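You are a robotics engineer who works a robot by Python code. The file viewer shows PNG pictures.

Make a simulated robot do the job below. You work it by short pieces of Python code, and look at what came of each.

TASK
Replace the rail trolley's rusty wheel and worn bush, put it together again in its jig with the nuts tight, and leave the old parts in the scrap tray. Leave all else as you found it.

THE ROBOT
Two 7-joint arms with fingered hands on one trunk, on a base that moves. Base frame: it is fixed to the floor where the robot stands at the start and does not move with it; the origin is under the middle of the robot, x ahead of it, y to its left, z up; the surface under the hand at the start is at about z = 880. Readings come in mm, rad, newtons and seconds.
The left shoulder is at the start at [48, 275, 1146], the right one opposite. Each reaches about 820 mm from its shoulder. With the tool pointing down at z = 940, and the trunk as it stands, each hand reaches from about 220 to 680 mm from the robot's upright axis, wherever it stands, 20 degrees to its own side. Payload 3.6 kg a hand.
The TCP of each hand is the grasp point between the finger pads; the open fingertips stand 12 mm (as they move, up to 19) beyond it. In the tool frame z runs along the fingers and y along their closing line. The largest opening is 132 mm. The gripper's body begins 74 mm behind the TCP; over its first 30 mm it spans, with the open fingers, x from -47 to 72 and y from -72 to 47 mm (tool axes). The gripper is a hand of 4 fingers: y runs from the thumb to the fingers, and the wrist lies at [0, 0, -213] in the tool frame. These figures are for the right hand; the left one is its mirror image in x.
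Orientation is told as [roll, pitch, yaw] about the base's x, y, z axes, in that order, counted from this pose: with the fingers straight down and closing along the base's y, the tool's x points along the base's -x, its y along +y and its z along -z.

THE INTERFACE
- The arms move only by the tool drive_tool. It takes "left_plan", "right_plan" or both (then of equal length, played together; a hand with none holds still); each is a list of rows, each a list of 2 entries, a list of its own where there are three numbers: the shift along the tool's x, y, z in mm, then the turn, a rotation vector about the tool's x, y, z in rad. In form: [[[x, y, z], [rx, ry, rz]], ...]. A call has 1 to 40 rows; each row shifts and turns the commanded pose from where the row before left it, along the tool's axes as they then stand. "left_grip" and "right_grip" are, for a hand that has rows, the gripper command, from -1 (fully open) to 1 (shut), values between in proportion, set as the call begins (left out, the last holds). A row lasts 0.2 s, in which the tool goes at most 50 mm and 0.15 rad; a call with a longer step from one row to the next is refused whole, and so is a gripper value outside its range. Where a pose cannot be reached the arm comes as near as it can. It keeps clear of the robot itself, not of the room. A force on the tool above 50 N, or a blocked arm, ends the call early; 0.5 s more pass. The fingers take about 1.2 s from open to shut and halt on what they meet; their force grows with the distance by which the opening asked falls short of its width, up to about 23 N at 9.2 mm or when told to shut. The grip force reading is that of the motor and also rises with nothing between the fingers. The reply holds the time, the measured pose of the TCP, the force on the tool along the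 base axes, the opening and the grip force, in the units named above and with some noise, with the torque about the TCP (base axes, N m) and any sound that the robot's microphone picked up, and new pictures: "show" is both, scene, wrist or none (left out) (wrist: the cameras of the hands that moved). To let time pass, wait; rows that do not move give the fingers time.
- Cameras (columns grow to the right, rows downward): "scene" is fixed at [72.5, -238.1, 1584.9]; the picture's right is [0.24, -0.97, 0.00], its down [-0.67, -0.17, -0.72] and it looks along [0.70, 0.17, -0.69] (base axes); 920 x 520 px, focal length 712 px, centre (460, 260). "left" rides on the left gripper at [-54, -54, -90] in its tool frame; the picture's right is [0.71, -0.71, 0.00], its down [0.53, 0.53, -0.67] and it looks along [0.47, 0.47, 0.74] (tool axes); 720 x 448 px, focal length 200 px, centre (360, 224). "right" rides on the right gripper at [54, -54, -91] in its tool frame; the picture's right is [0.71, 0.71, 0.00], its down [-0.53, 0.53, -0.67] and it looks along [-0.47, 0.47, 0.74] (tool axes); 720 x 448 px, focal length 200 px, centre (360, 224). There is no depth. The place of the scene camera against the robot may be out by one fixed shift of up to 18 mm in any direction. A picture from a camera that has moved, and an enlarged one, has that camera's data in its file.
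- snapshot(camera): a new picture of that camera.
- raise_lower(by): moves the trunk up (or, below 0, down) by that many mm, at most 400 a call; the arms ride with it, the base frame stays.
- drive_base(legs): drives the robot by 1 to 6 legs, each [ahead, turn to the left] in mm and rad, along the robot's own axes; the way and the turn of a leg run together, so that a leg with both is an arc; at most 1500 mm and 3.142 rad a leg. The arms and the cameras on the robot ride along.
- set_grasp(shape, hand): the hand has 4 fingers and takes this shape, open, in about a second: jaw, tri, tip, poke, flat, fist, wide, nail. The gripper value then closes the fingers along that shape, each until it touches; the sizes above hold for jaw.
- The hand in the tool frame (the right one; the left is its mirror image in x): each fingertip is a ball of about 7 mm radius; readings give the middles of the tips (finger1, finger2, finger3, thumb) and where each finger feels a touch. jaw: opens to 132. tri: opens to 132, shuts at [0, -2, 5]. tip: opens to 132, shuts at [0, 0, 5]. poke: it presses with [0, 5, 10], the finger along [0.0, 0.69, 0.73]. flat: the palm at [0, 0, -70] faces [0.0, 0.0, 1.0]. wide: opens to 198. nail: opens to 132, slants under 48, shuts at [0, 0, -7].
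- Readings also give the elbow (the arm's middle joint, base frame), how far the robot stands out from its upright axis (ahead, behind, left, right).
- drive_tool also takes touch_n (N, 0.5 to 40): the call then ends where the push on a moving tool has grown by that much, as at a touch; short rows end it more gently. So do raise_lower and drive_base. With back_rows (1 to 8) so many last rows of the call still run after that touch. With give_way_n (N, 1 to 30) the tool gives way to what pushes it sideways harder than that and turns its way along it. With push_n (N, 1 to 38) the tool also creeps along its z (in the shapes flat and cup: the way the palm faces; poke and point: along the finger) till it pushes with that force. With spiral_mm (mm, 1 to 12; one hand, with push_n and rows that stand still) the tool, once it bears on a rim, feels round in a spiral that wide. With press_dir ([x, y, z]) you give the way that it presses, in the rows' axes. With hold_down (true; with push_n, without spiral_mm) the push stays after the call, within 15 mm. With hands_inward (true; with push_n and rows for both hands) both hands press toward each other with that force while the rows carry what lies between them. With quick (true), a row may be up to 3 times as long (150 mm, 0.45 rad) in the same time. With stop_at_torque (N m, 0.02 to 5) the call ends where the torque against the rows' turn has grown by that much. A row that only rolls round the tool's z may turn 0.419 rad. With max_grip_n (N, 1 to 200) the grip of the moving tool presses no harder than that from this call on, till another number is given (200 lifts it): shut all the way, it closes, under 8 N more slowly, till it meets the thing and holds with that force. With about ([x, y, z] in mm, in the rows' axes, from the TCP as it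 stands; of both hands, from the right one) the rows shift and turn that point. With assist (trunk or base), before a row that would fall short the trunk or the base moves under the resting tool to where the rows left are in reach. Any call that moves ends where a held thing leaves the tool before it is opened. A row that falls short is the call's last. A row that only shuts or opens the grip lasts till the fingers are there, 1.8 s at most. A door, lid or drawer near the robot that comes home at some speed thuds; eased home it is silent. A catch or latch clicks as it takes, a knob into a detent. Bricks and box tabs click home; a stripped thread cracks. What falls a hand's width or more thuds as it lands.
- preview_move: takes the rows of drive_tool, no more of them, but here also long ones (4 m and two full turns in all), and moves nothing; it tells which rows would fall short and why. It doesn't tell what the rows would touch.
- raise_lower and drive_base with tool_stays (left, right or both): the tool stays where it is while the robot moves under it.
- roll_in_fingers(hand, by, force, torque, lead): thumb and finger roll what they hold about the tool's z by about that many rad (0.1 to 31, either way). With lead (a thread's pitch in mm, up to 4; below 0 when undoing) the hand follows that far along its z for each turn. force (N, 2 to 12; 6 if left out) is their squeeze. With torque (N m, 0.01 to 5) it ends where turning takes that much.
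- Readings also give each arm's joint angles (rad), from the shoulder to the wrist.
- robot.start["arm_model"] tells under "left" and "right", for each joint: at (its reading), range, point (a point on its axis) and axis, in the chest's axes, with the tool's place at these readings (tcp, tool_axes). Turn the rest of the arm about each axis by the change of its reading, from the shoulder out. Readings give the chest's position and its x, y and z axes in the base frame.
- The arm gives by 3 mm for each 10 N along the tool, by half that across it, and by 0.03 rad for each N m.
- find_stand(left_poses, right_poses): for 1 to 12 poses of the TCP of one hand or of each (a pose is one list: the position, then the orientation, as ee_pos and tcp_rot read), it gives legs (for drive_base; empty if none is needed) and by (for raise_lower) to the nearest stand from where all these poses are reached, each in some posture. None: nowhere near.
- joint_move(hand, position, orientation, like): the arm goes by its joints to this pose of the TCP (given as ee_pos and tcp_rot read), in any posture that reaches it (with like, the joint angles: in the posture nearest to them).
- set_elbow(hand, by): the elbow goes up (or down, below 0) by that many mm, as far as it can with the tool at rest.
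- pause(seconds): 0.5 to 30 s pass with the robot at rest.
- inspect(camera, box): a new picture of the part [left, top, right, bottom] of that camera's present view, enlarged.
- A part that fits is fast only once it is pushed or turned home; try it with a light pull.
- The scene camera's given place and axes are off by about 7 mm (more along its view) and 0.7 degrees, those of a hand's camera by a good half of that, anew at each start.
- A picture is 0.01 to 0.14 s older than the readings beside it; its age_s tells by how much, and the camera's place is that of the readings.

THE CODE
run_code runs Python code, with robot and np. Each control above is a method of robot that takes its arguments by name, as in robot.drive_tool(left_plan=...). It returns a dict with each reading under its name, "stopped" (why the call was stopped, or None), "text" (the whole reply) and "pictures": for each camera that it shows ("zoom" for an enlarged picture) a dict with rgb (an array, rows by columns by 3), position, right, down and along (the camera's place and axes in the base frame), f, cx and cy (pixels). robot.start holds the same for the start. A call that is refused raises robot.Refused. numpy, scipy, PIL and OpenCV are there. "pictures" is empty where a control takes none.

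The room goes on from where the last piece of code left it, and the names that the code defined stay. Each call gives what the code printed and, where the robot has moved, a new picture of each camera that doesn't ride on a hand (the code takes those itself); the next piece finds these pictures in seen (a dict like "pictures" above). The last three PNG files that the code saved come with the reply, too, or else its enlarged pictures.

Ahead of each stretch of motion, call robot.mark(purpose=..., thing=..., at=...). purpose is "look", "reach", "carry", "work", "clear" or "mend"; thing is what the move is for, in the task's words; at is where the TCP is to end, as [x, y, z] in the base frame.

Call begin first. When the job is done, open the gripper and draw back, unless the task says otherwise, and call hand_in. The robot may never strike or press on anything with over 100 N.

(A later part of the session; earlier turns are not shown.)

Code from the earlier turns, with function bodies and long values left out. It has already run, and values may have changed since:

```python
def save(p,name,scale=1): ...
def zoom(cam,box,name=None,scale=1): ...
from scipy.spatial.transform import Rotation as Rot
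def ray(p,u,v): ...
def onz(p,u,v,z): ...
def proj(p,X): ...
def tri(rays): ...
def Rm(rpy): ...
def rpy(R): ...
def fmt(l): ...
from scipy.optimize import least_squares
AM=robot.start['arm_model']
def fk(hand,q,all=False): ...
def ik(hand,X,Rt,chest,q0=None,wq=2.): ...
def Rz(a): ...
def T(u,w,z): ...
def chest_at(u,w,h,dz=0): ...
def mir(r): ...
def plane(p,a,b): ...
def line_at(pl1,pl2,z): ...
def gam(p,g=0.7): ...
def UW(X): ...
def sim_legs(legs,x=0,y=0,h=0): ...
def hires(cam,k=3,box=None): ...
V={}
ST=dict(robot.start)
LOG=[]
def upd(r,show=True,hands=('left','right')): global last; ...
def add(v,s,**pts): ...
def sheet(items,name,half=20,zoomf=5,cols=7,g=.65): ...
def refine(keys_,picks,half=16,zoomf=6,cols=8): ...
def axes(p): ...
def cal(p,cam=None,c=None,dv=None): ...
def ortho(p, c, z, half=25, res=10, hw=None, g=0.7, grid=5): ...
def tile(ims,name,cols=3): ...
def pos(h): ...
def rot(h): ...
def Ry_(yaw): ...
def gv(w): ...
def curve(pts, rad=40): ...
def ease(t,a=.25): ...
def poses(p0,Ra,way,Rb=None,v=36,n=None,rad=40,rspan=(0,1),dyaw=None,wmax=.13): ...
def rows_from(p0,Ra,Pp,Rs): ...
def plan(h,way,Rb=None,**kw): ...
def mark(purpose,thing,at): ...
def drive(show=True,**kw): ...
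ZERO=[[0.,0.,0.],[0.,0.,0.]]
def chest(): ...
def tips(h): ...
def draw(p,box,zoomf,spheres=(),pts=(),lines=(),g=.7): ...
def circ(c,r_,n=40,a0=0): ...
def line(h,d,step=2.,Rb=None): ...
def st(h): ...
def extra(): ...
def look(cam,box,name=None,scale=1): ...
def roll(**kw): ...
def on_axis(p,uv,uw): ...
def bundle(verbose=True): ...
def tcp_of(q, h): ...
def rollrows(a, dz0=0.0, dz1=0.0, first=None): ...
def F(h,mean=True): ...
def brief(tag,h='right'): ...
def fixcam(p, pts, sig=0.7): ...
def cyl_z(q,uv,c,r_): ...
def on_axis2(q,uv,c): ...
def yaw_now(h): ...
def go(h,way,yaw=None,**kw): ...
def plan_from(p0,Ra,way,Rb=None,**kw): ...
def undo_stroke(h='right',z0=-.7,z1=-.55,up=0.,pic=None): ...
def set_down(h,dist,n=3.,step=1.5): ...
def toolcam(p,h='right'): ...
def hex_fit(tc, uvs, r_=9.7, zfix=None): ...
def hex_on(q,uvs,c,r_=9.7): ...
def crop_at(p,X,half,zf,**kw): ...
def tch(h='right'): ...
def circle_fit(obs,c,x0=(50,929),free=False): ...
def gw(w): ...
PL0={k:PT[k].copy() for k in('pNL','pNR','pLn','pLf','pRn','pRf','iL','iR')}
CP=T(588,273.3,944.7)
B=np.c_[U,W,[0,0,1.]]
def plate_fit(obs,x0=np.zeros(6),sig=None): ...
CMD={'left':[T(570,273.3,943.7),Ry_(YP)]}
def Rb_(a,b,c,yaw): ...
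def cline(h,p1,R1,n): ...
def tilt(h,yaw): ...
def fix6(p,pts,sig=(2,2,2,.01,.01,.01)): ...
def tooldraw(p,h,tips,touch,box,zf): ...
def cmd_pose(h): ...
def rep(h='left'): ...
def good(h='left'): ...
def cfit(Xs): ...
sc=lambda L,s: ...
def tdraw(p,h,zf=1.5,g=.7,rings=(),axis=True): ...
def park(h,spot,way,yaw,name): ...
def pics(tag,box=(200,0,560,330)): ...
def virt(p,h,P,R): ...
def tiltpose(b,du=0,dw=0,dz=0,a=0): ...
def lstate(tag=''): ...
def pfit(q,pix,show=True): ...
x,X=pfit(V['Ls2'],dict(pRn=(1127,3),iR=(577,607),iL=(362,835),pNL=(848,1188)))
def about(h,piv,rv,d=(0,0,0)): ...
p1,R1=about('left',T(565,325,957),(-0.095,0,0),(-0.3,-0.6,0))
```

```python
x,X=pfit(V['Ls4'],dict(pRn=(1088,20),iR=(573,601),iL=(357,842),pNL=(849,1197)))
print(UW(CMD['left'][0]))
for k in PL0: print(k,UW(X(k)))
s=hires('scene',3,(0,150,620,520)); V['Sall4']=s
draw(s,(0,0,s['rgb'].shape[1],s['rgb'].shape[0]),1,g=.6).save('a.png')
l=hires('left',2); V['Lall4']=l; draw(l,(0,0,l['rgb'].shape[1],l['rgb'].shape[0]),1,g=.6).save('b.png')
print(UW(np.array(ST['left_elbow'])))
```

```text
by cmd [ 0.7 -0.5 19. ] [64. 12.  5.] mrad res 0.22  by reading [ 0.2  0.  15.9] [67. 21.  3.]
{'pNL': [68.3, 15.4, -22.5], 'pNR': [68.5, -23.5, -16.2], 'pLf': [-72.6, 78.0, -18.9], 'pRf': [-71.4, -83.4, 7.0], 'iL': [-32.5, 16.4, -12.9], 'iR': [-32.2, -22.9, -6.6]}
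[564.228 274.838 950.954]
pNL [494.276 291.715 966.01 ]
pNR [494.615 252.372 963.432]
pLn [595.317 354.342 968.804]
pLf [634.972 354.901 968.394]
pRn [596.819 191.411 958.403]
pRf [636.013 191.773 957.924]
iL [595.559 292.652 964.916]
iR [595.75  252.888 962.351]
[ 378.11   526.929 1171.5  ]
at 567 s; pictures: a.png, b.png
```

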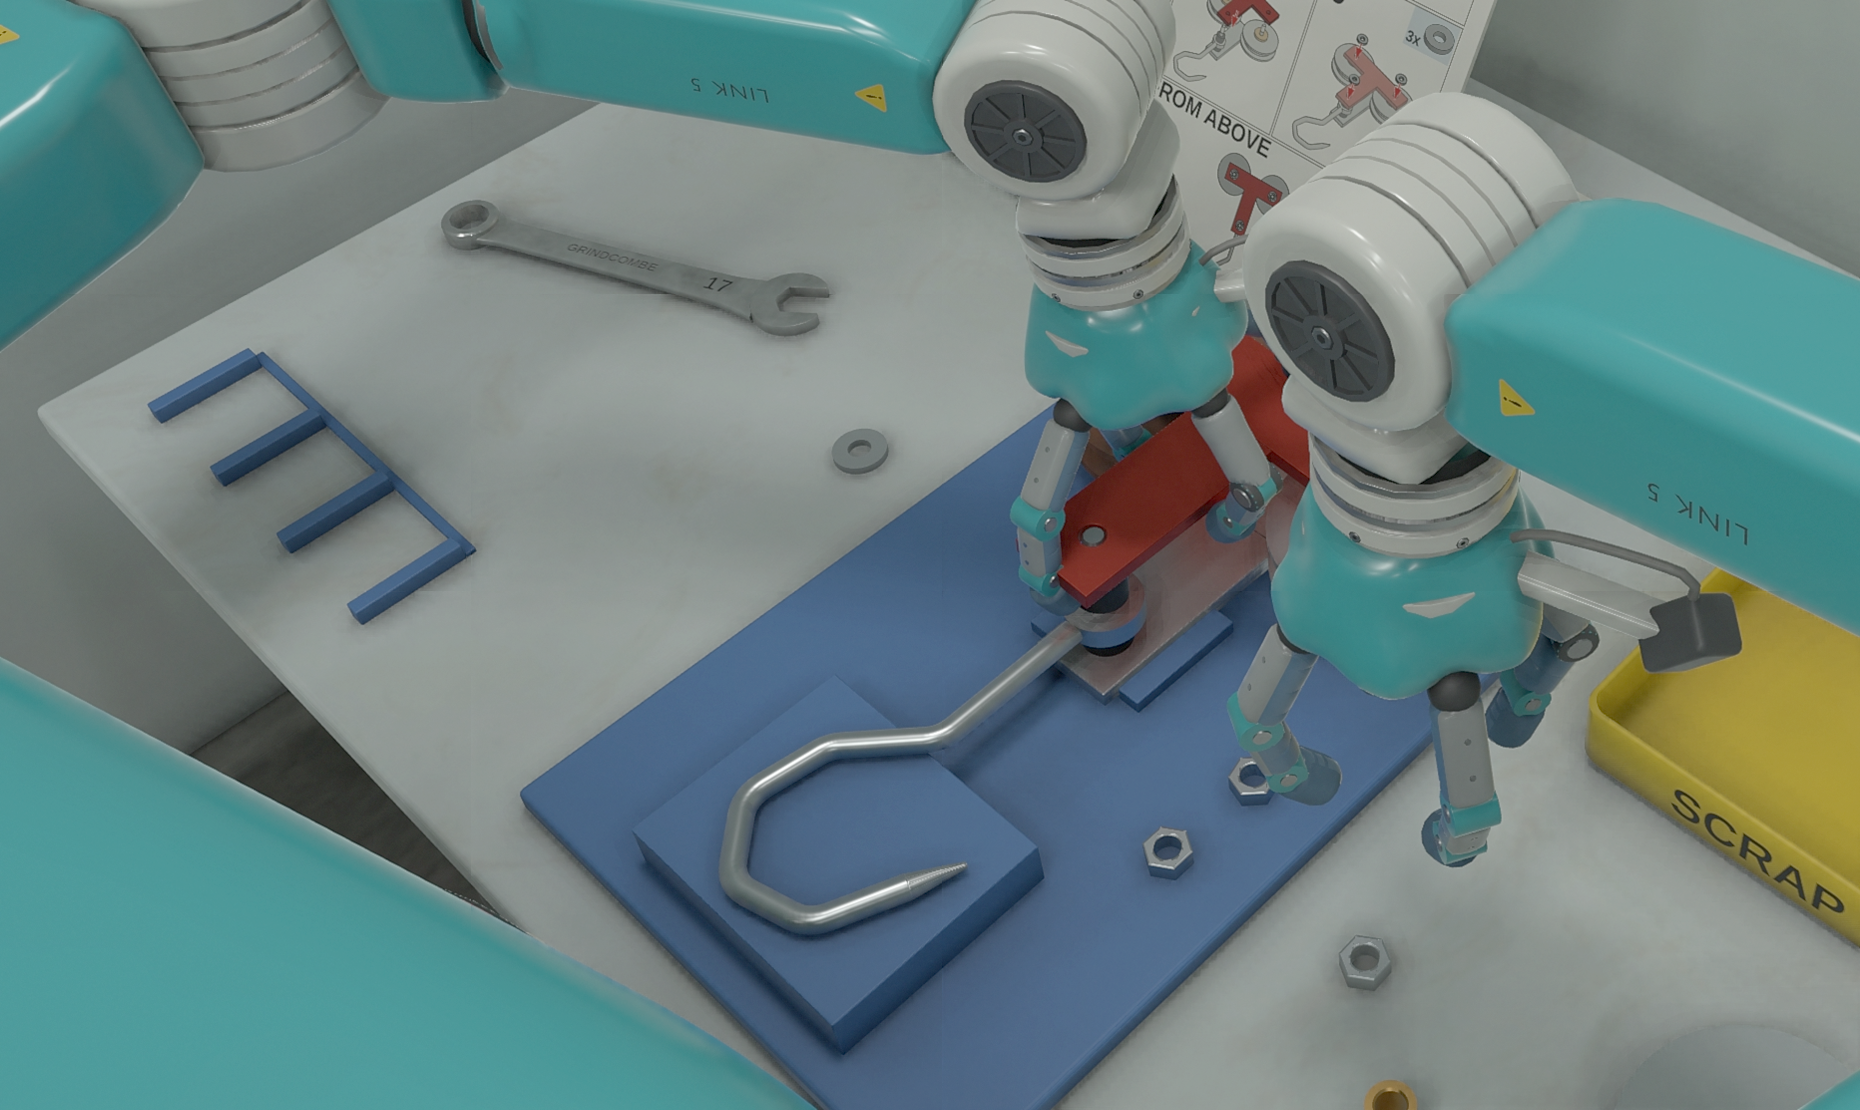

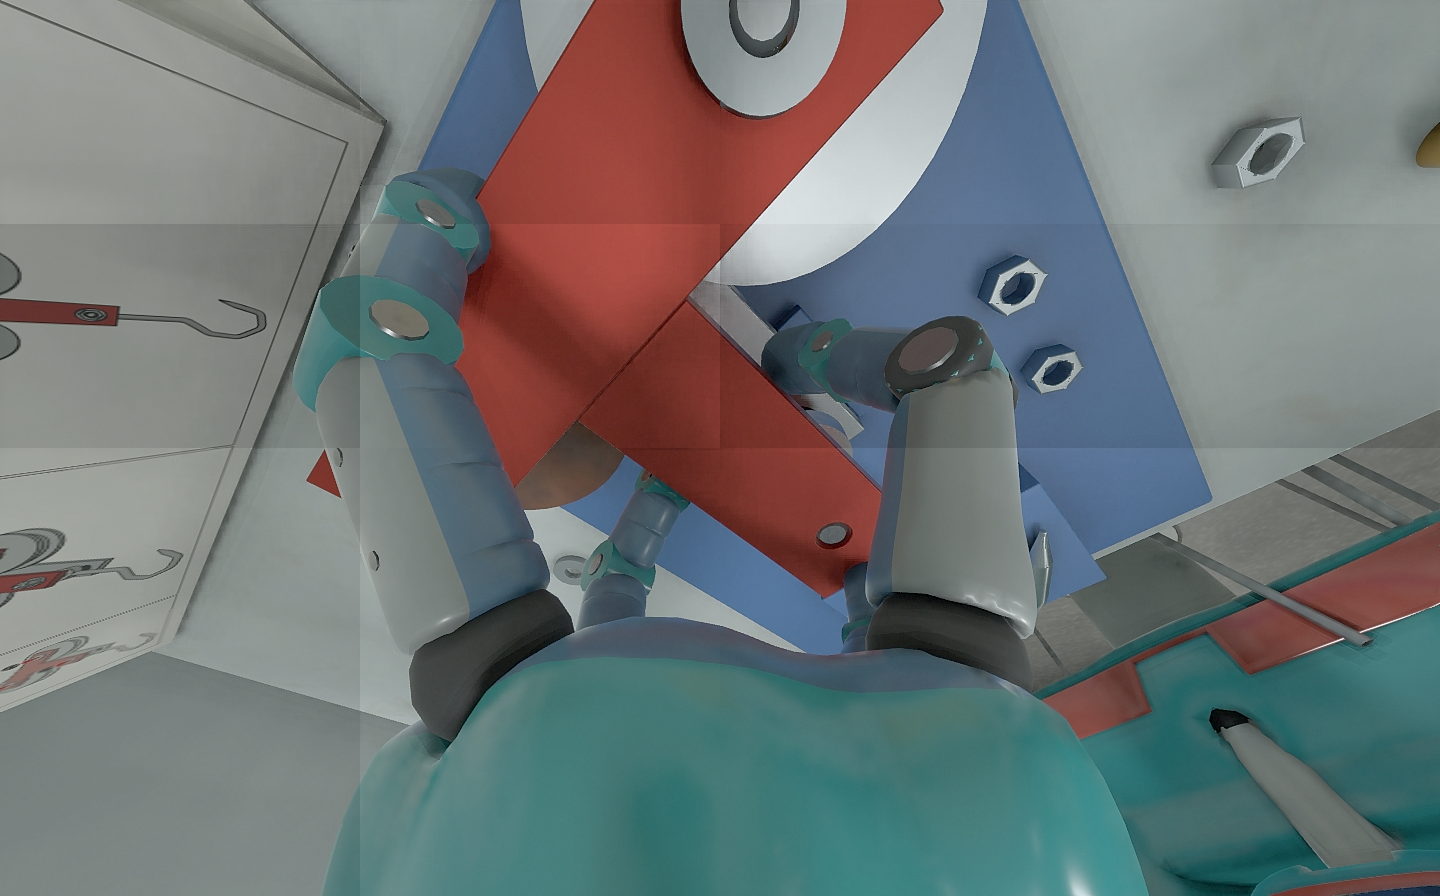

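```python
p1,R1=about('left',T(585,273,959),(-0.07,-0.015,0),(0.2,-0.4,1.2))
mark('work','red plate',p1)
drive(False,left_plan=cline('left',p1,R1,4)+[ZERO]*3)
lstate()
pics('s5')
```

```text
t 569.0 uwz [563.417 274.434 949.2  ] tilt [-0.161 -0.092  0.006] F [-1.283 -0.047 -6.84 ] Fi [-0.653  0.784 -6.8  ] M [-0.    0.19  0.01] w 62.1 gf 19.1 
     [[-73.2, 0.2, 1.2], [0.3, 7.2, -3.2], [62.6, -0.1, 1.2], [0.5, -23.4, 0.9]] [[-73.4, 0.4, -4.5], [0.0, 17.9, -9.3], [68.6, -0.5, -11.9], [-0.4, -19.8, -3.5]]
at 569 s; pictures: scene, a.png, b.png, c.png
```

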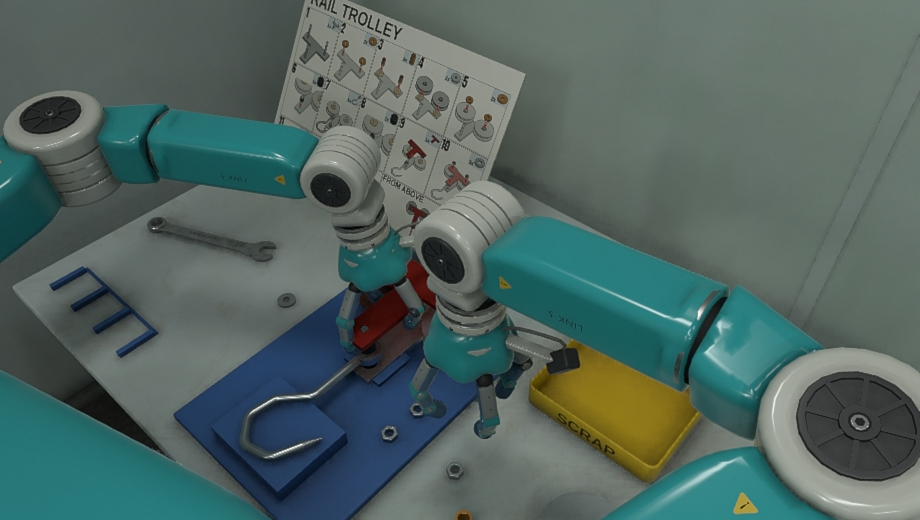

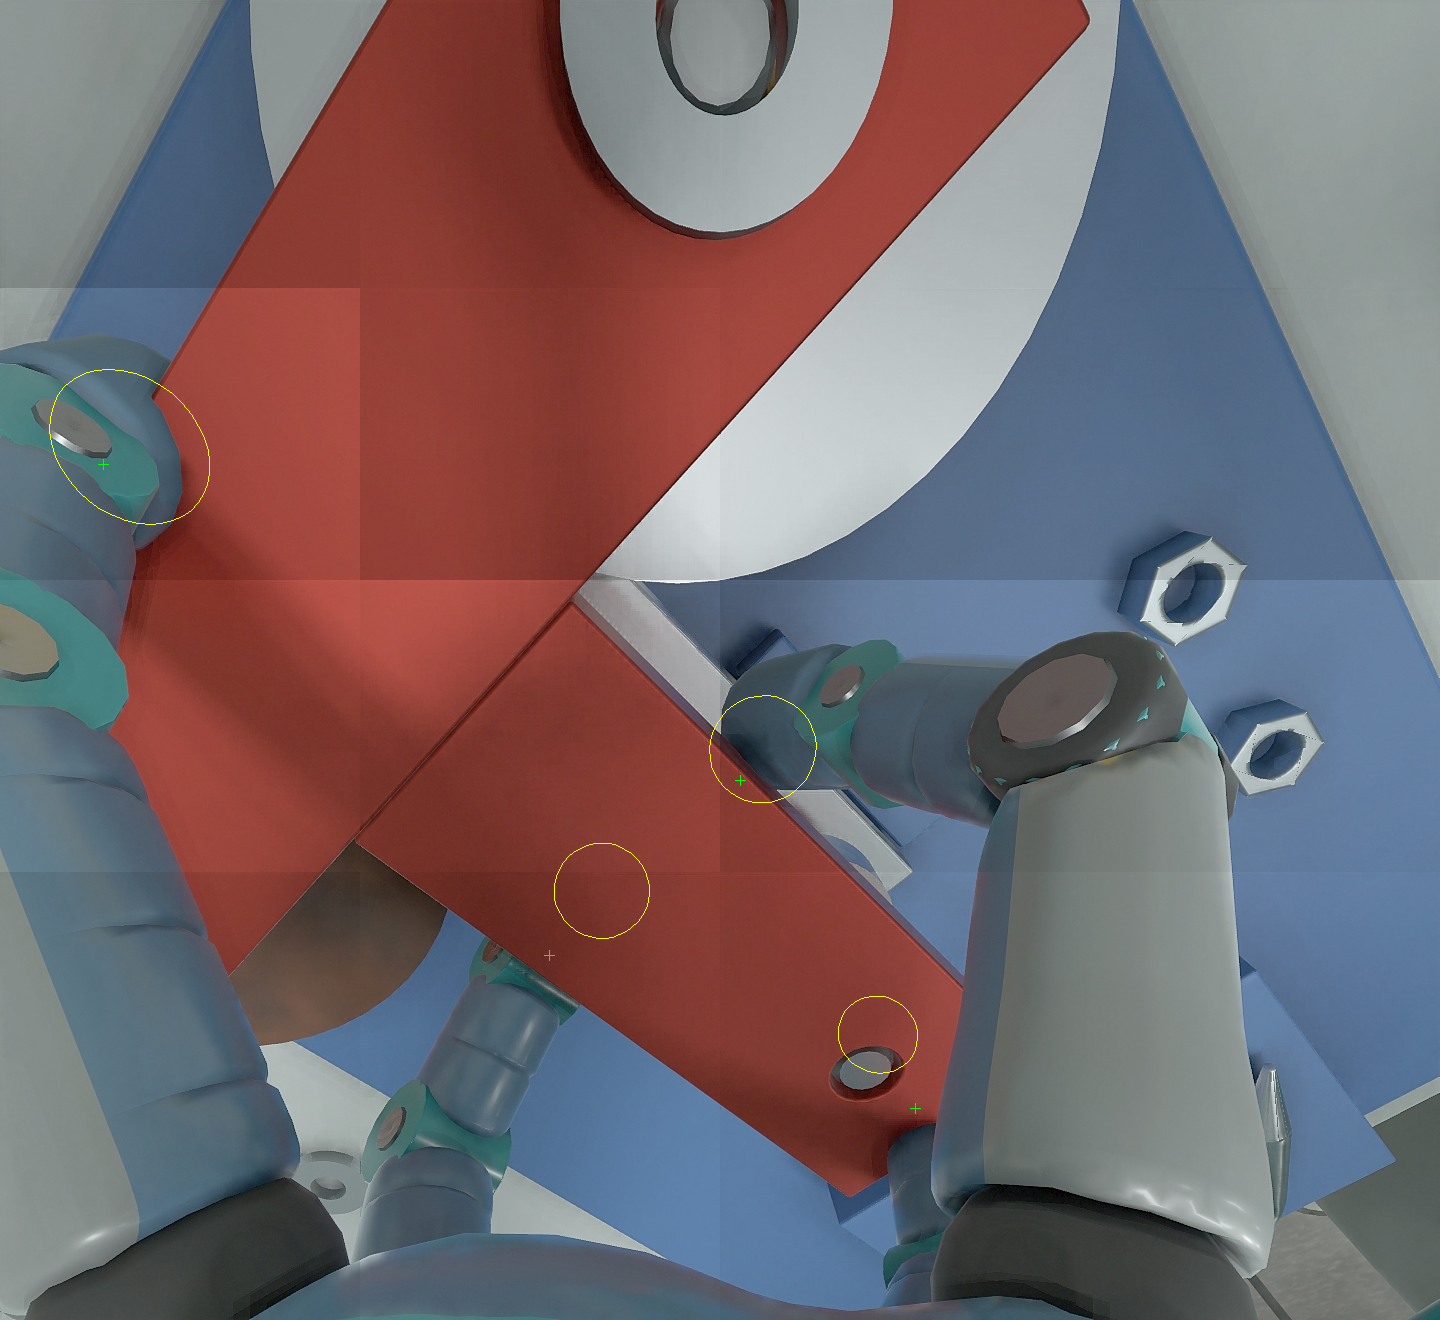

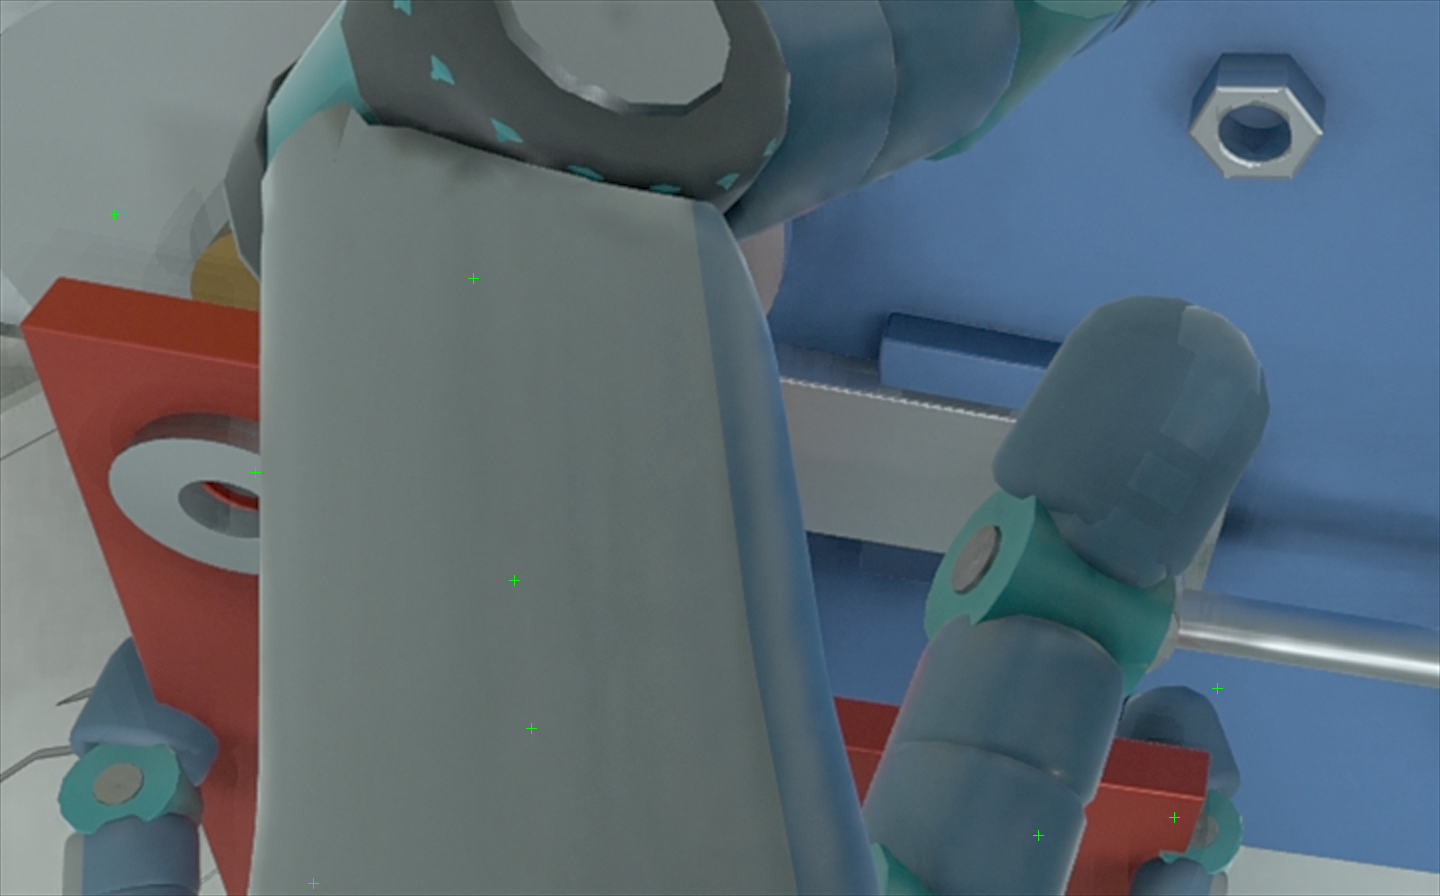

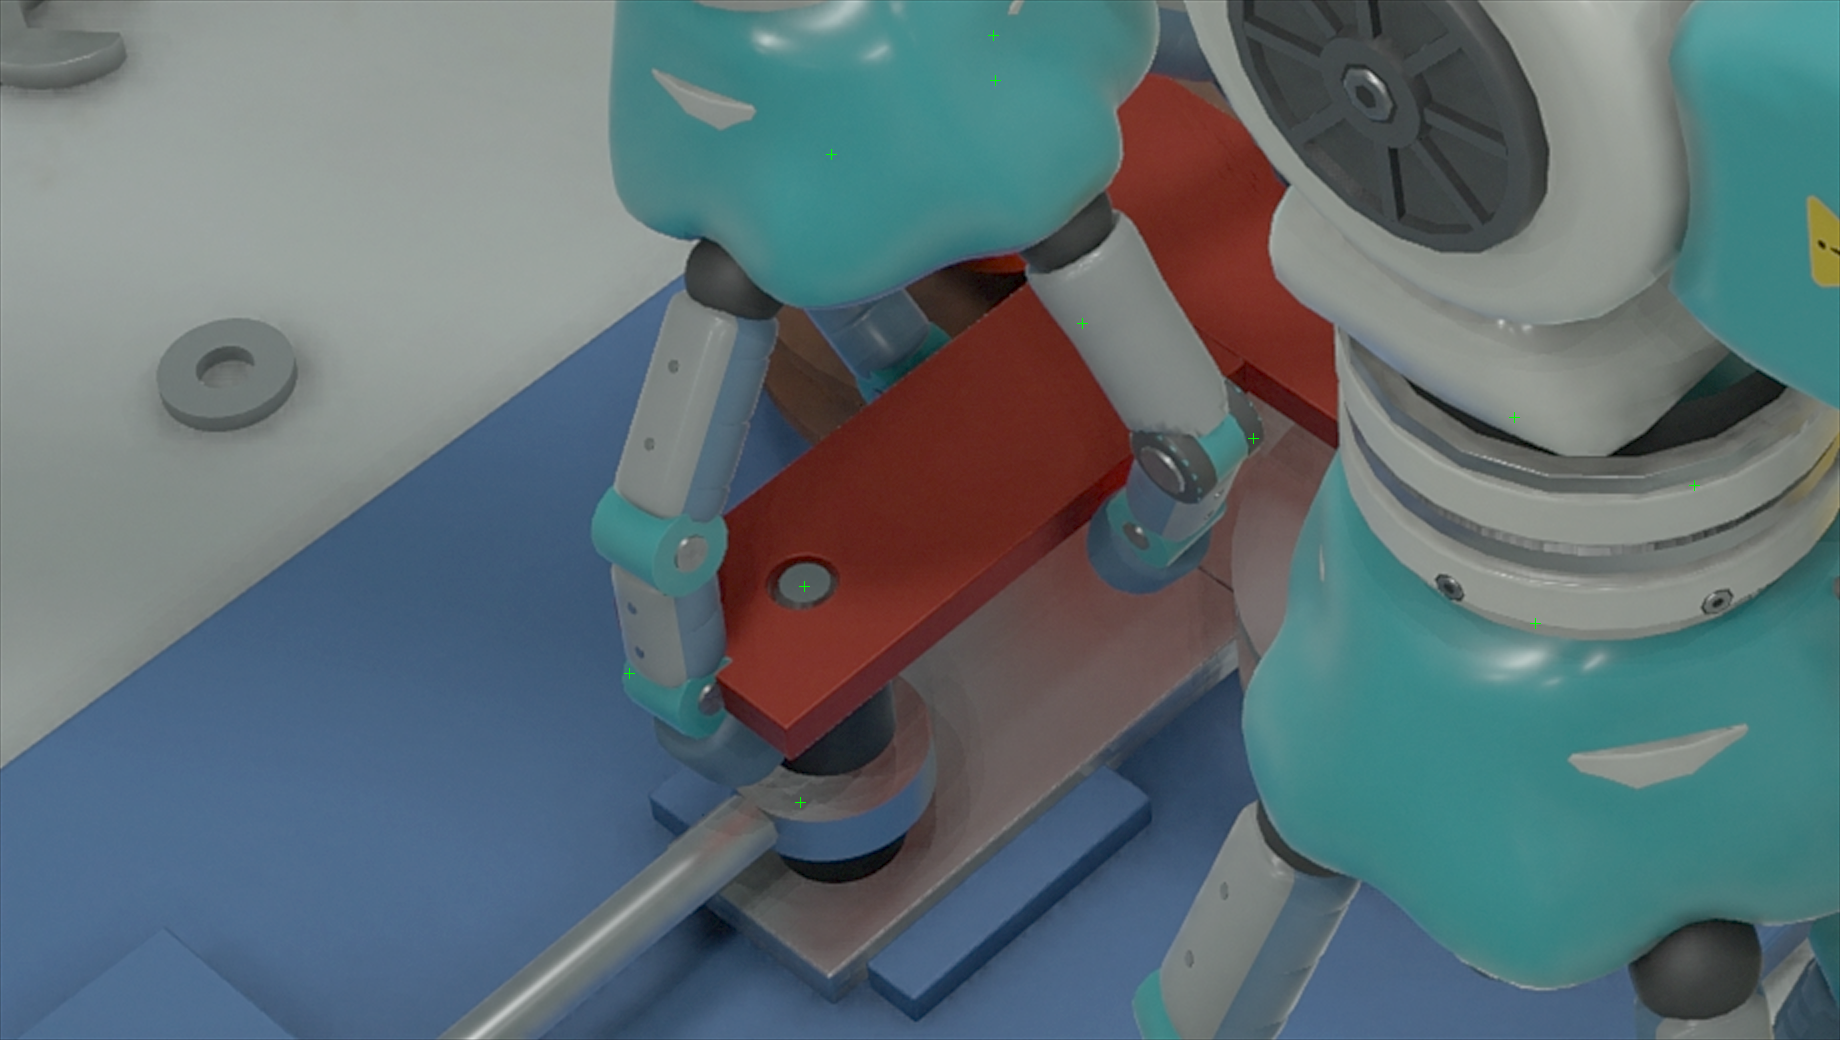

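```python
x,X=pfit(V['Ls5'],dict(pRn=(1089,20),iR=(573,602),iL=(357,843),pNL=(849,1198)))
PLREF=[CMD['left'][0].copy(),CMD['left'][1].copy()]; PLREAD=[pos('left').copy(),rot('left').copy()]; V['Lref']=hires('left',4,(200,0,560,330))
print(UW(PLREF[0]))
R1=PLREF[1]; pa=PLREF[0]+T(0,0,10.5); pb=PLREF[0]+T(-4,0,16)
mark('carry','red plate',pb)
drive(False,left_plan=cline('left',pa,R1,4)+cline('left',pb,R1,3)+[ZERO]*2)
lstate()
pics('s6')
```

```text
by cmd [ 0.8 -0.5 20.3] [-7. -3.  5.] mrad res 0.25  by reading [ 0.9 -0.1 16.7] [-4.  4.  1.]
{'pNL': [68.3, 15.4, -22.6], 'pNR': [68.5, -23.5, -16.4], 'pLf': [-72.6, 78.1, -18.9], 'pRf': [-71.4, -83.3, 6.8], 'iL': [-32.5, 16.5, -13.0], 'iR': [-32.2, -22.9, -6.7]}
[564.551 273.86  951.734]
 t 571.3 uwz [560.16  274.146 966.9  ] tilt [-0.163 -0.099  0.003] F [-0.046 -0.355 -6.5  ] Fi [ 0.055 -0.311 -8.   ] M [-0.01  0.19  0.01] w 62.1 gf 19.0 
     [[-73.2, 0.2, 1.2], [0.0, 6.4, -2.2], [62.6, -0.1, 1.2], [0.5, -23.4, 0.9]] [[-73.1, -0.3, -3.4], [0.0, 17.8, -8.8], [68.6, 0.2, -13.4], [-0.2, -21.1, -2.4]]
at 571 s; pictures: scene, a.png, b.png, c.png
```

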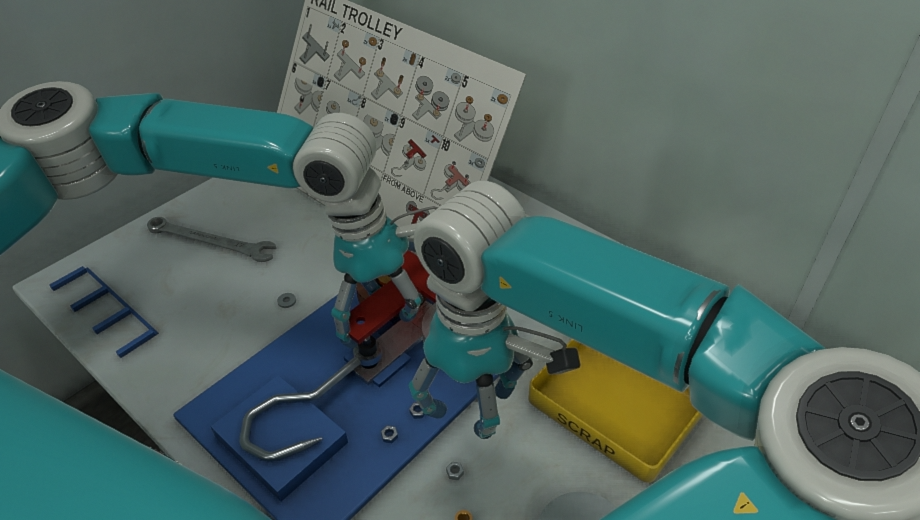

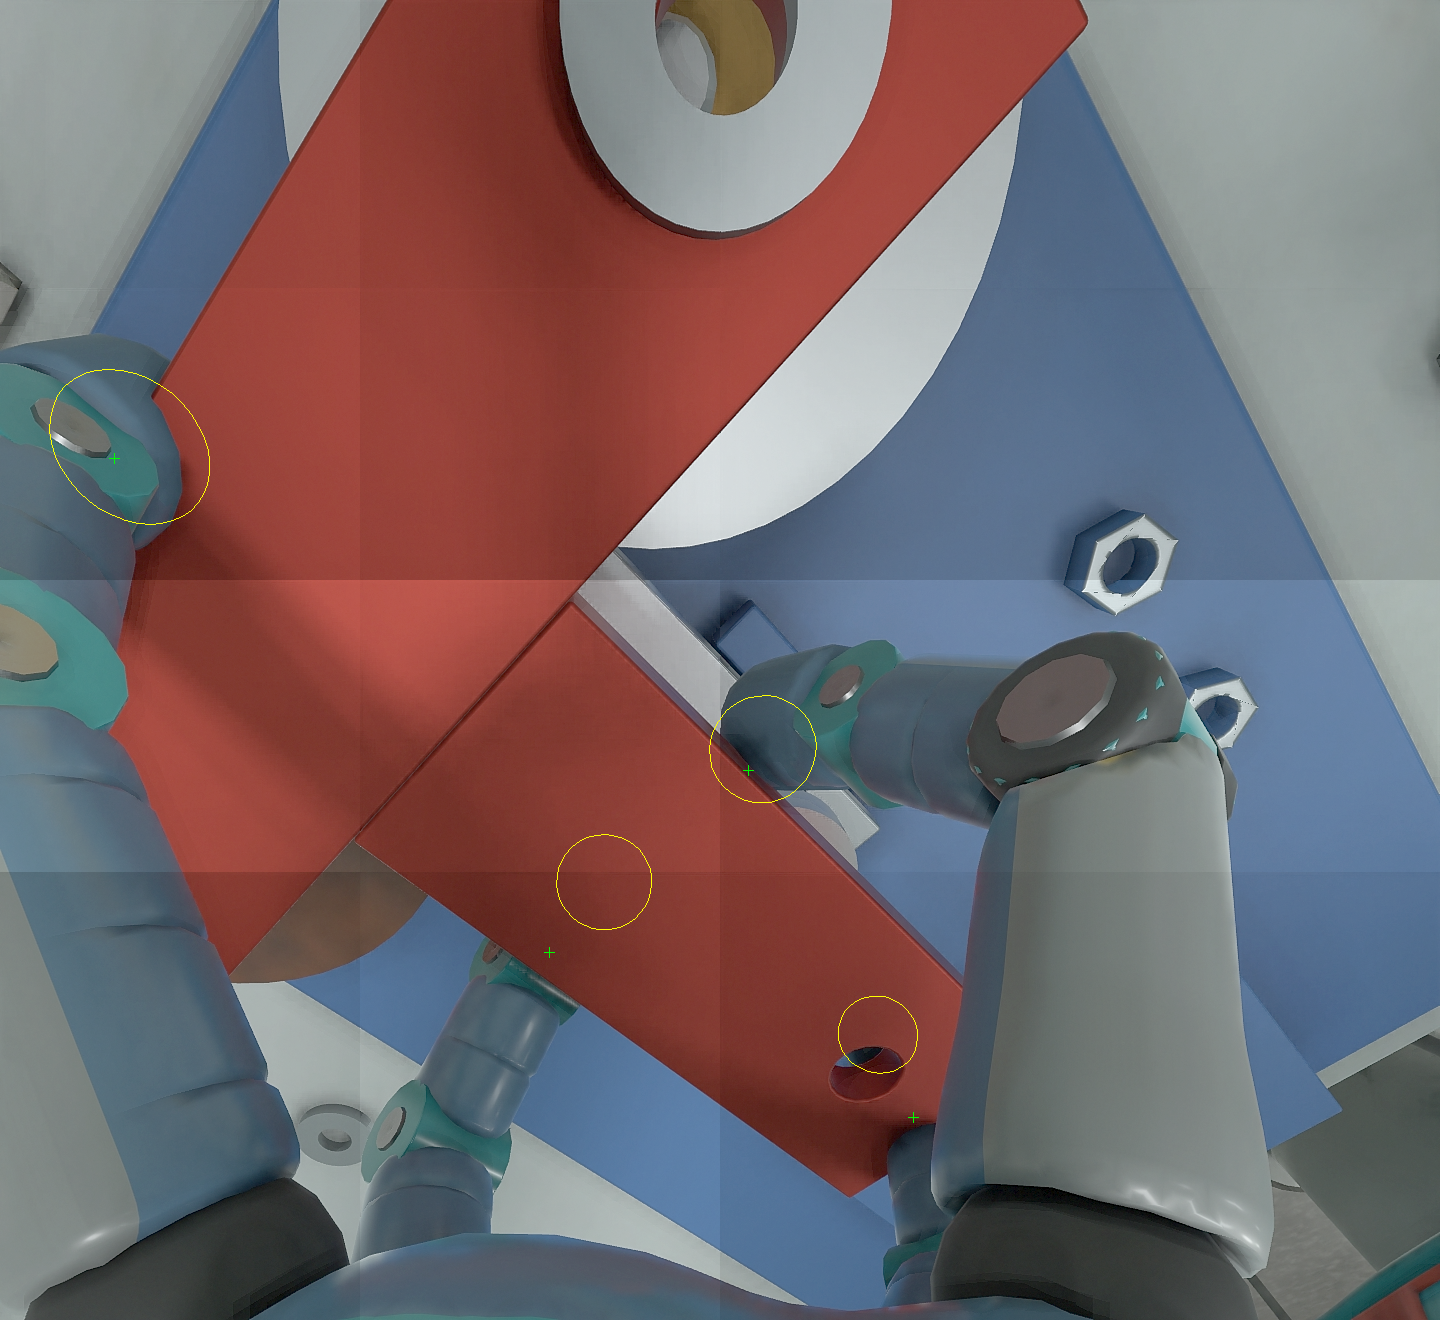

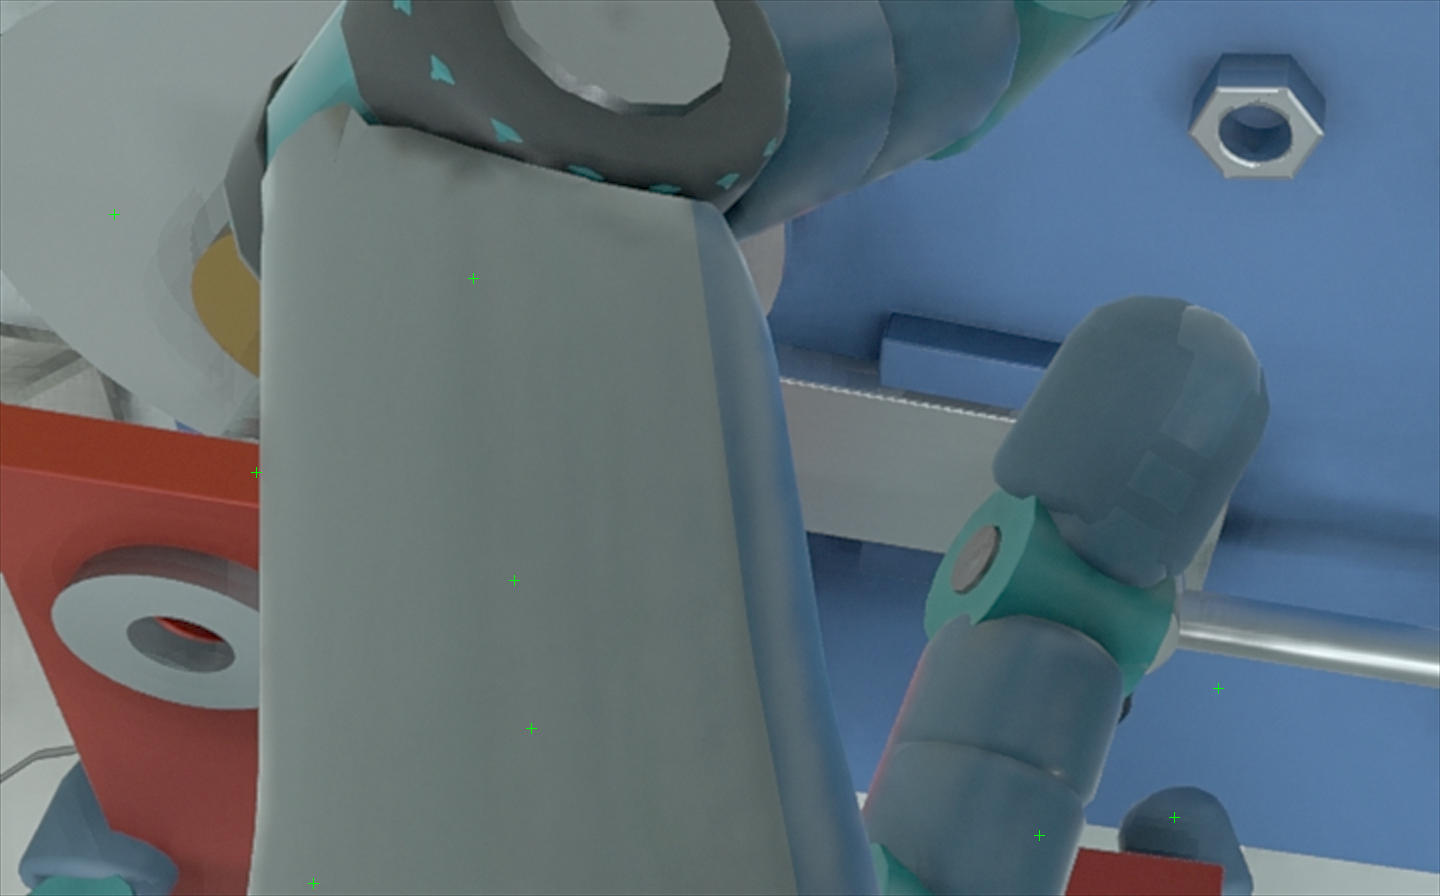

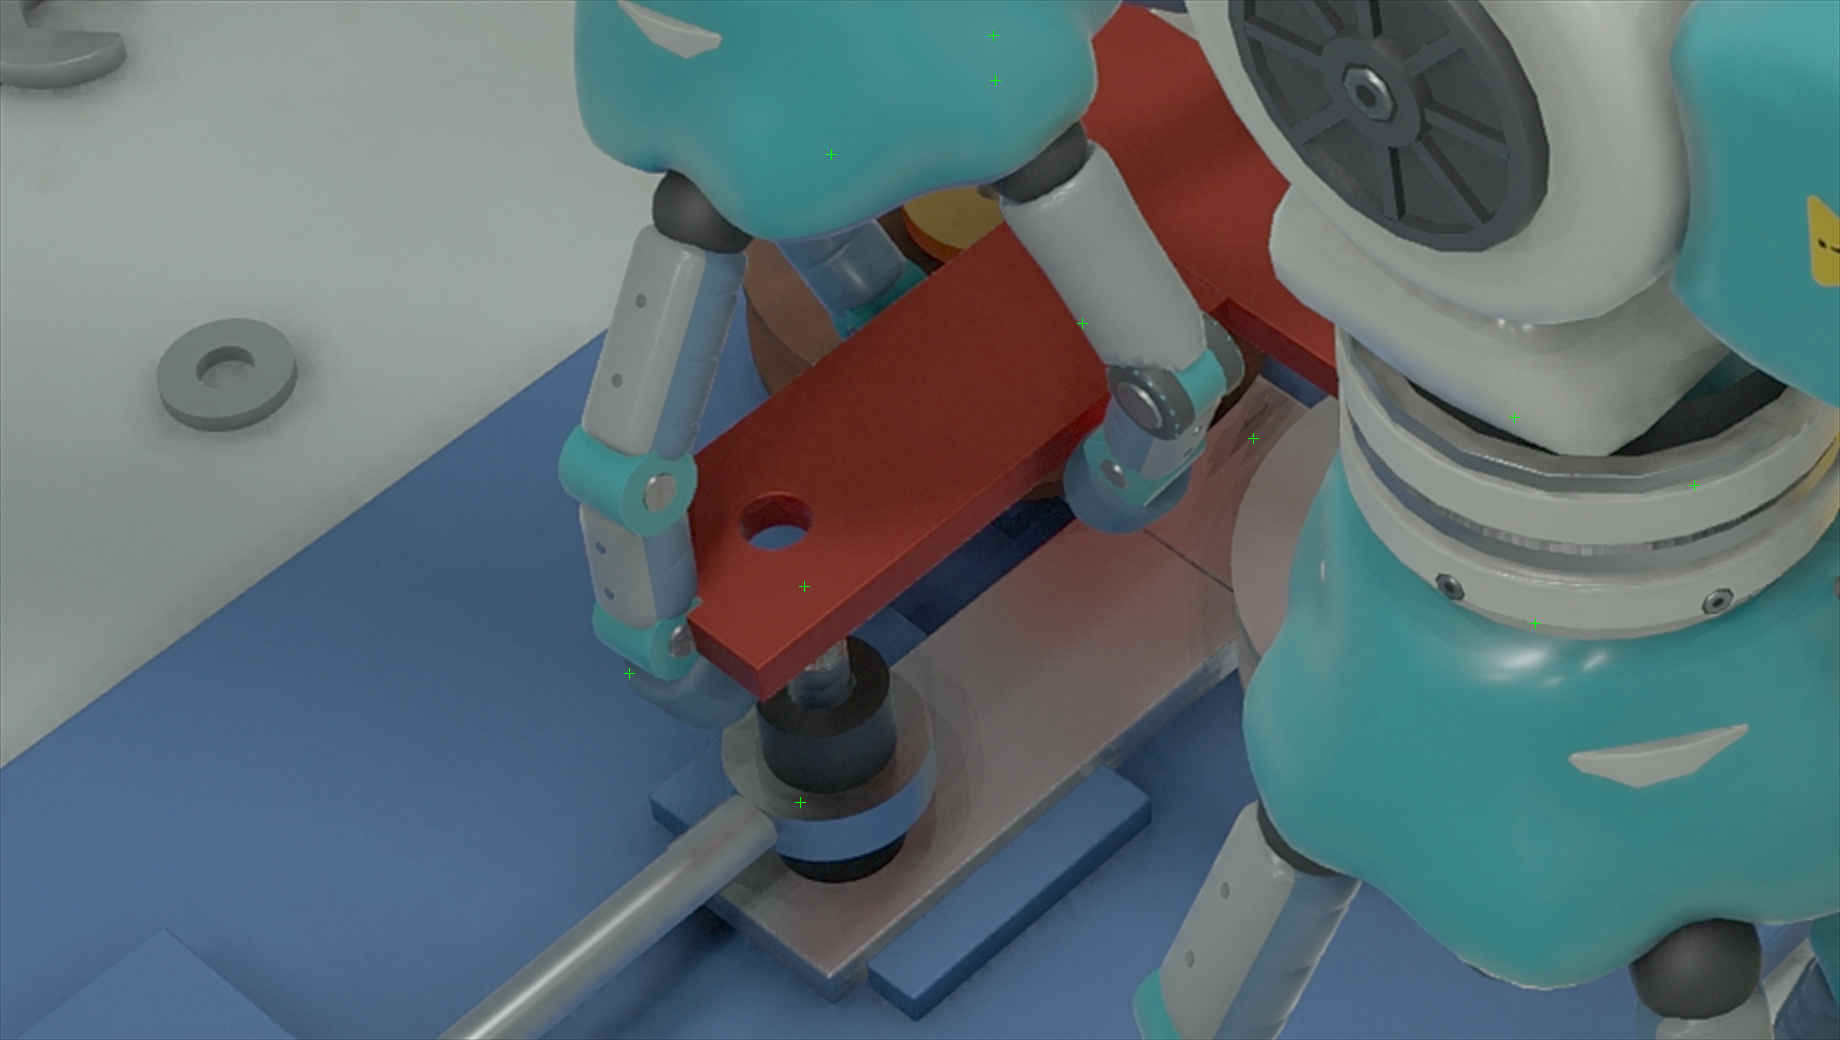

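```python
P,R=CMD['left']
way=[P+T(0,0,24),T(545,330,995),T(478,520,990),T(470,535,945)]
rows=plan_from(P,R,way,R,n=24)
pv=robot.preview_move(left_plan=rows); print(pv['text'])
```

```text
every row is in reach
left fingertips at the last pose, as now bent (base frame): [[732.0, 213.0, 951.0], [671.0, 253.0, 946.0], [613.0, 276.0, 938.0], [657.0, 226.0, 948.0]]
at 571 s; pictures: scene
```

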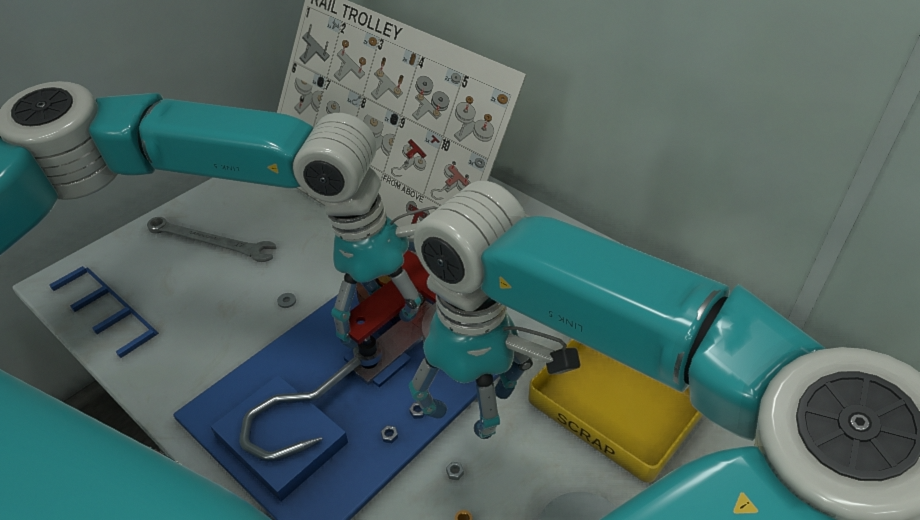

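```python
def chest_now(): return np.array(ST['chest position'],float),np.array(ST['chest axes'],float).T
ch=chest_now(); q=np.array(ST['left_joint angles']); print(q,UW(np.array(ST['left_elbow'])))
X_,R_,pp=fk('left',q,True); print([UW(ch[0]+ch[1]@p_) for p_ in pp])
for tgt in [T(470,535,945),T(500,520,945),T(450,500,950),T(520,540,950),T(420,480,960)]:
    qq=q.copy()
    for s_ in np.linspace(0,1,8)[1:]:
        qq,e,mg=ik('left',P+(tgt-P)*s_,R,ch,qq)
    X_,R_,pp=fk('left',qq,True); print(UW(tgt),np.round(qq,2),round(e,2),'elbow',UW(ch[0]+ch[1]@pp[3]))
print([ (L['time_s'],np.round(UW(np.array(L['left_ee_pos'])),0).tolist(),np.round(UW(np.array(L['left_elbow'])),0).tolist()) for L in LOG if 'left_elbow' in L and UW(np.array(L['left_ee_pos']))[1]>400][-6:])
```

```text
[ 1.696  0.445 -1.314  1.424 -1.452  1.368 -0.51 ] [ 371.626  545.595 1177.   ]
[array([  67.288,  397.3  , 1119.448]), array([  71.531,  461.908, 1140.224]), array([ 158.448,  494.919, 1151.579]), array([ 371.508,  544.872, 1177.166]), array([ 441.971,  478.671, 1179.677]), array([ 538.035,  308.052, 1177.449]), array([ 543.441,  299.111, 1123.404])]
[470. 535. 945.] [ 1.44  1.23 -1.3   1.92 -1.4   1.3  -0.85] 0.0 elbow [ 214.744  738.764 1176.299]
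[500. 520. 945.] [ 1.46  1.12 -1.3   1.8  -1.41  1.32 -0.85] 0.0 elbow [ 243.434  722.511 1171.429]
[450. 500. 950.] [ 1.46  1.21 -1.29  2.03 -1.42  1.3  -0.7 ] 0.0 elbow [ 220.714  735.048 1179.69 ]
[520. 540. 950.] [ 1.47  1.11 -1.3   1.69 -1.38  1.34 -0.95] 0.0 elbow [ 248.208  719.3   1171.27 ]
[420. 480. 960.] [ 1.48  1.24 -1.27  2.17 -1.42  1.3  -0.59] 0.0 elbow [ 214.325  737.226 1186.951]
[(375.6, [549.0, 505.0, 1077.0], [293.0, 641.0, 1268.0]), (376.9, [549.0, 505.0, 1077.0], [293.0, 641.0, 1268.0]), (381.2, [550.0, 505.0, 1076.0], [293.0, 641.0, 1268.0]), (382.7, [550.0, 505.0, 1076.0], [293.0, 641.0, 1268.0]), (384.6, [550.0, 505.0, 1076.0], [293.0, 641.0, 1268.0]), (468.9, [520.0, 453.0, 893.0], [317.0, 657.0, 1152.0])]
at 571 s; pictures: none, as the robot has not moved
```

```python
def ik_sw(hand,X,Rt,ch,q0,q3):
    cp,cR=ch; Xc=cR.T@(np.array(X)-cp); Rc=cR.T@Rt
    def f(q):
        x,r=fk(hand,q); return np.r_[x-Xc,200*Rot.from_matrix(r@Rc.T).as_rotvec(),100*(q[2]-q3)]
    s=least_squares(f,q0); return s.x,np.linalg.norm(s.fun)
print(np.array(AM['left']['range']))
for q3 in(-1.31,-1.1,-.9,-.7,-.5):
    out=[]
    for tgt in [P,T(465,520,945),T(450,495,945)]:
        qq,e=ik_sw('left',tgt,R,ch,q,q3); X_,R_,pp=fk('left',qq,True); out.append((np.round(UW(ch[0]+ch[1]@pp[3])).tolist(),np.round(qq,2).tolist()))
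    print(q3); [print('   ',o) for o in out]
print([ (L['time_s'],np.round(UW(np.array(L['left_ee_pos'])),0).tolist(),np.round(UW(np.array(L['left_elbow'])),0).tolist(),L['left_joint angles'][2]) for L in LOG if 'left_elbow' in L and 455<L['time_s']<500][::3])
```

```text
[[-1.152  2.967]
 [-0.401  2.566]
 [-2.566  2.566]
 [ 0.035  2.513]
 [-2.862  2.862]
 [-2.007  2.007]
 [-3.002  3.002]]
-1.31
    ([372.0, 545.0, 1176.0], [1.69, 0.44, -1.31, 1.42, -1.46, 1.37, -0.51])
    ([219.0, 736.0, 1179.0], [1.45, 1.22, -1.31, 1.96, -1.41, 1.29, -0.79])
    ([224.0, 733.0, 1180.0], [1.47, 1.2, -1.31, 2.04, -1.43, 1.28, -0.69])
-1.1
    ([374.0, 542.0, 1133.0], [1.55, 0.39, -1.1, 1.41, -1.63, 1.54, -0.51])
    ([220.0, 739.0, 1146.0], [1.3, 1.18, -1.1, 1.95, -1.48, 1.41, -0.78])
    ([226.0, 736.0, 1145.0], [1.31, 1.16, -1.1, 2.04, -1.49, 1.41, -0.67])
-0.9
    ([374.0, 530.0, 1091.0], [1.43, 0.3, -0.9, 1.41, -1.82, 1.7, -0.53])
    ([223.0, 737.0, 1110.0], [1.16, 1.11, -0.9, 1.95, -1.55, 1.54, -0.77])
    ([228.0, 733.0, 1108.0], [1.16, 1.09, -0.9, 2.03, -1.56, 1.54, -0.67])
-0.7
    ([370.0, 508.0, 1052.0], [1.32, 0.19, -0.7, 1.4, -2.02, 1.87, -0.59])
    ([227.0, 728.0, 1070.0], [1.03, 1.01, -0.7, 1.94, -1.64, 1.69, -0.78])
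    ([233.0, 723.0, 1065.0], [1.03, 0.98, -0.7, 2.02, -1.64, 1.7, -0.67])
-0.5
    ([362.0, 475.0, 1019.0], [1.23, 0.05, -0.5, 1.4, -2.26, 2.02, -0.7])
    ([235.0, 709.0, 1025.0], [0.92, 0.87, -0.5, 1.93, -1.75, 1.87, -0.8])
    ([240.0, 701.0, 1016.0], [0.91, 0.83, -0.5, 2.02, -1.76, 1.9, -0.7])
[(456.4, [539.0, 290.0, 992.0], [368.0, 529.0, 1219.0], -1.415), (460.2, [538.0, 288.0, 951.0], [373.0, 527.0, 1197.0], -1.454), (464.8, [538.0, 289.0, 974.0], [371.0, 525.0, 1207.0], -1.429), (472.3, [574.0, 272.0, 989.0], [379.0, 460.0, 1187.0], -1.335), (477.4, [575.0, 272.0, 954.0], [381.0, 462.0, 1171.0], -1.361), (481.7, [575.0, 275.0, 948.0], [385.0, 458.0, 1164.0], -1.365), (485.1, [576.0, 274.0, 951.0], [384.0, 454.0, 1167.0], -1.363), (489.4, [573.0, 274.0, 943.0], [383.0, 438.0, 1156.0], -1.365), (492.6, [574.0, 274.0, 941.0], [385.0, 435.0, 1156.0], -1.367), (497.1, [557.0, 275.0, 938.0], [380.0, 497.0, 1170.0], -1.384)]
at 571 s; pictures: none, as the robot has not moved
```

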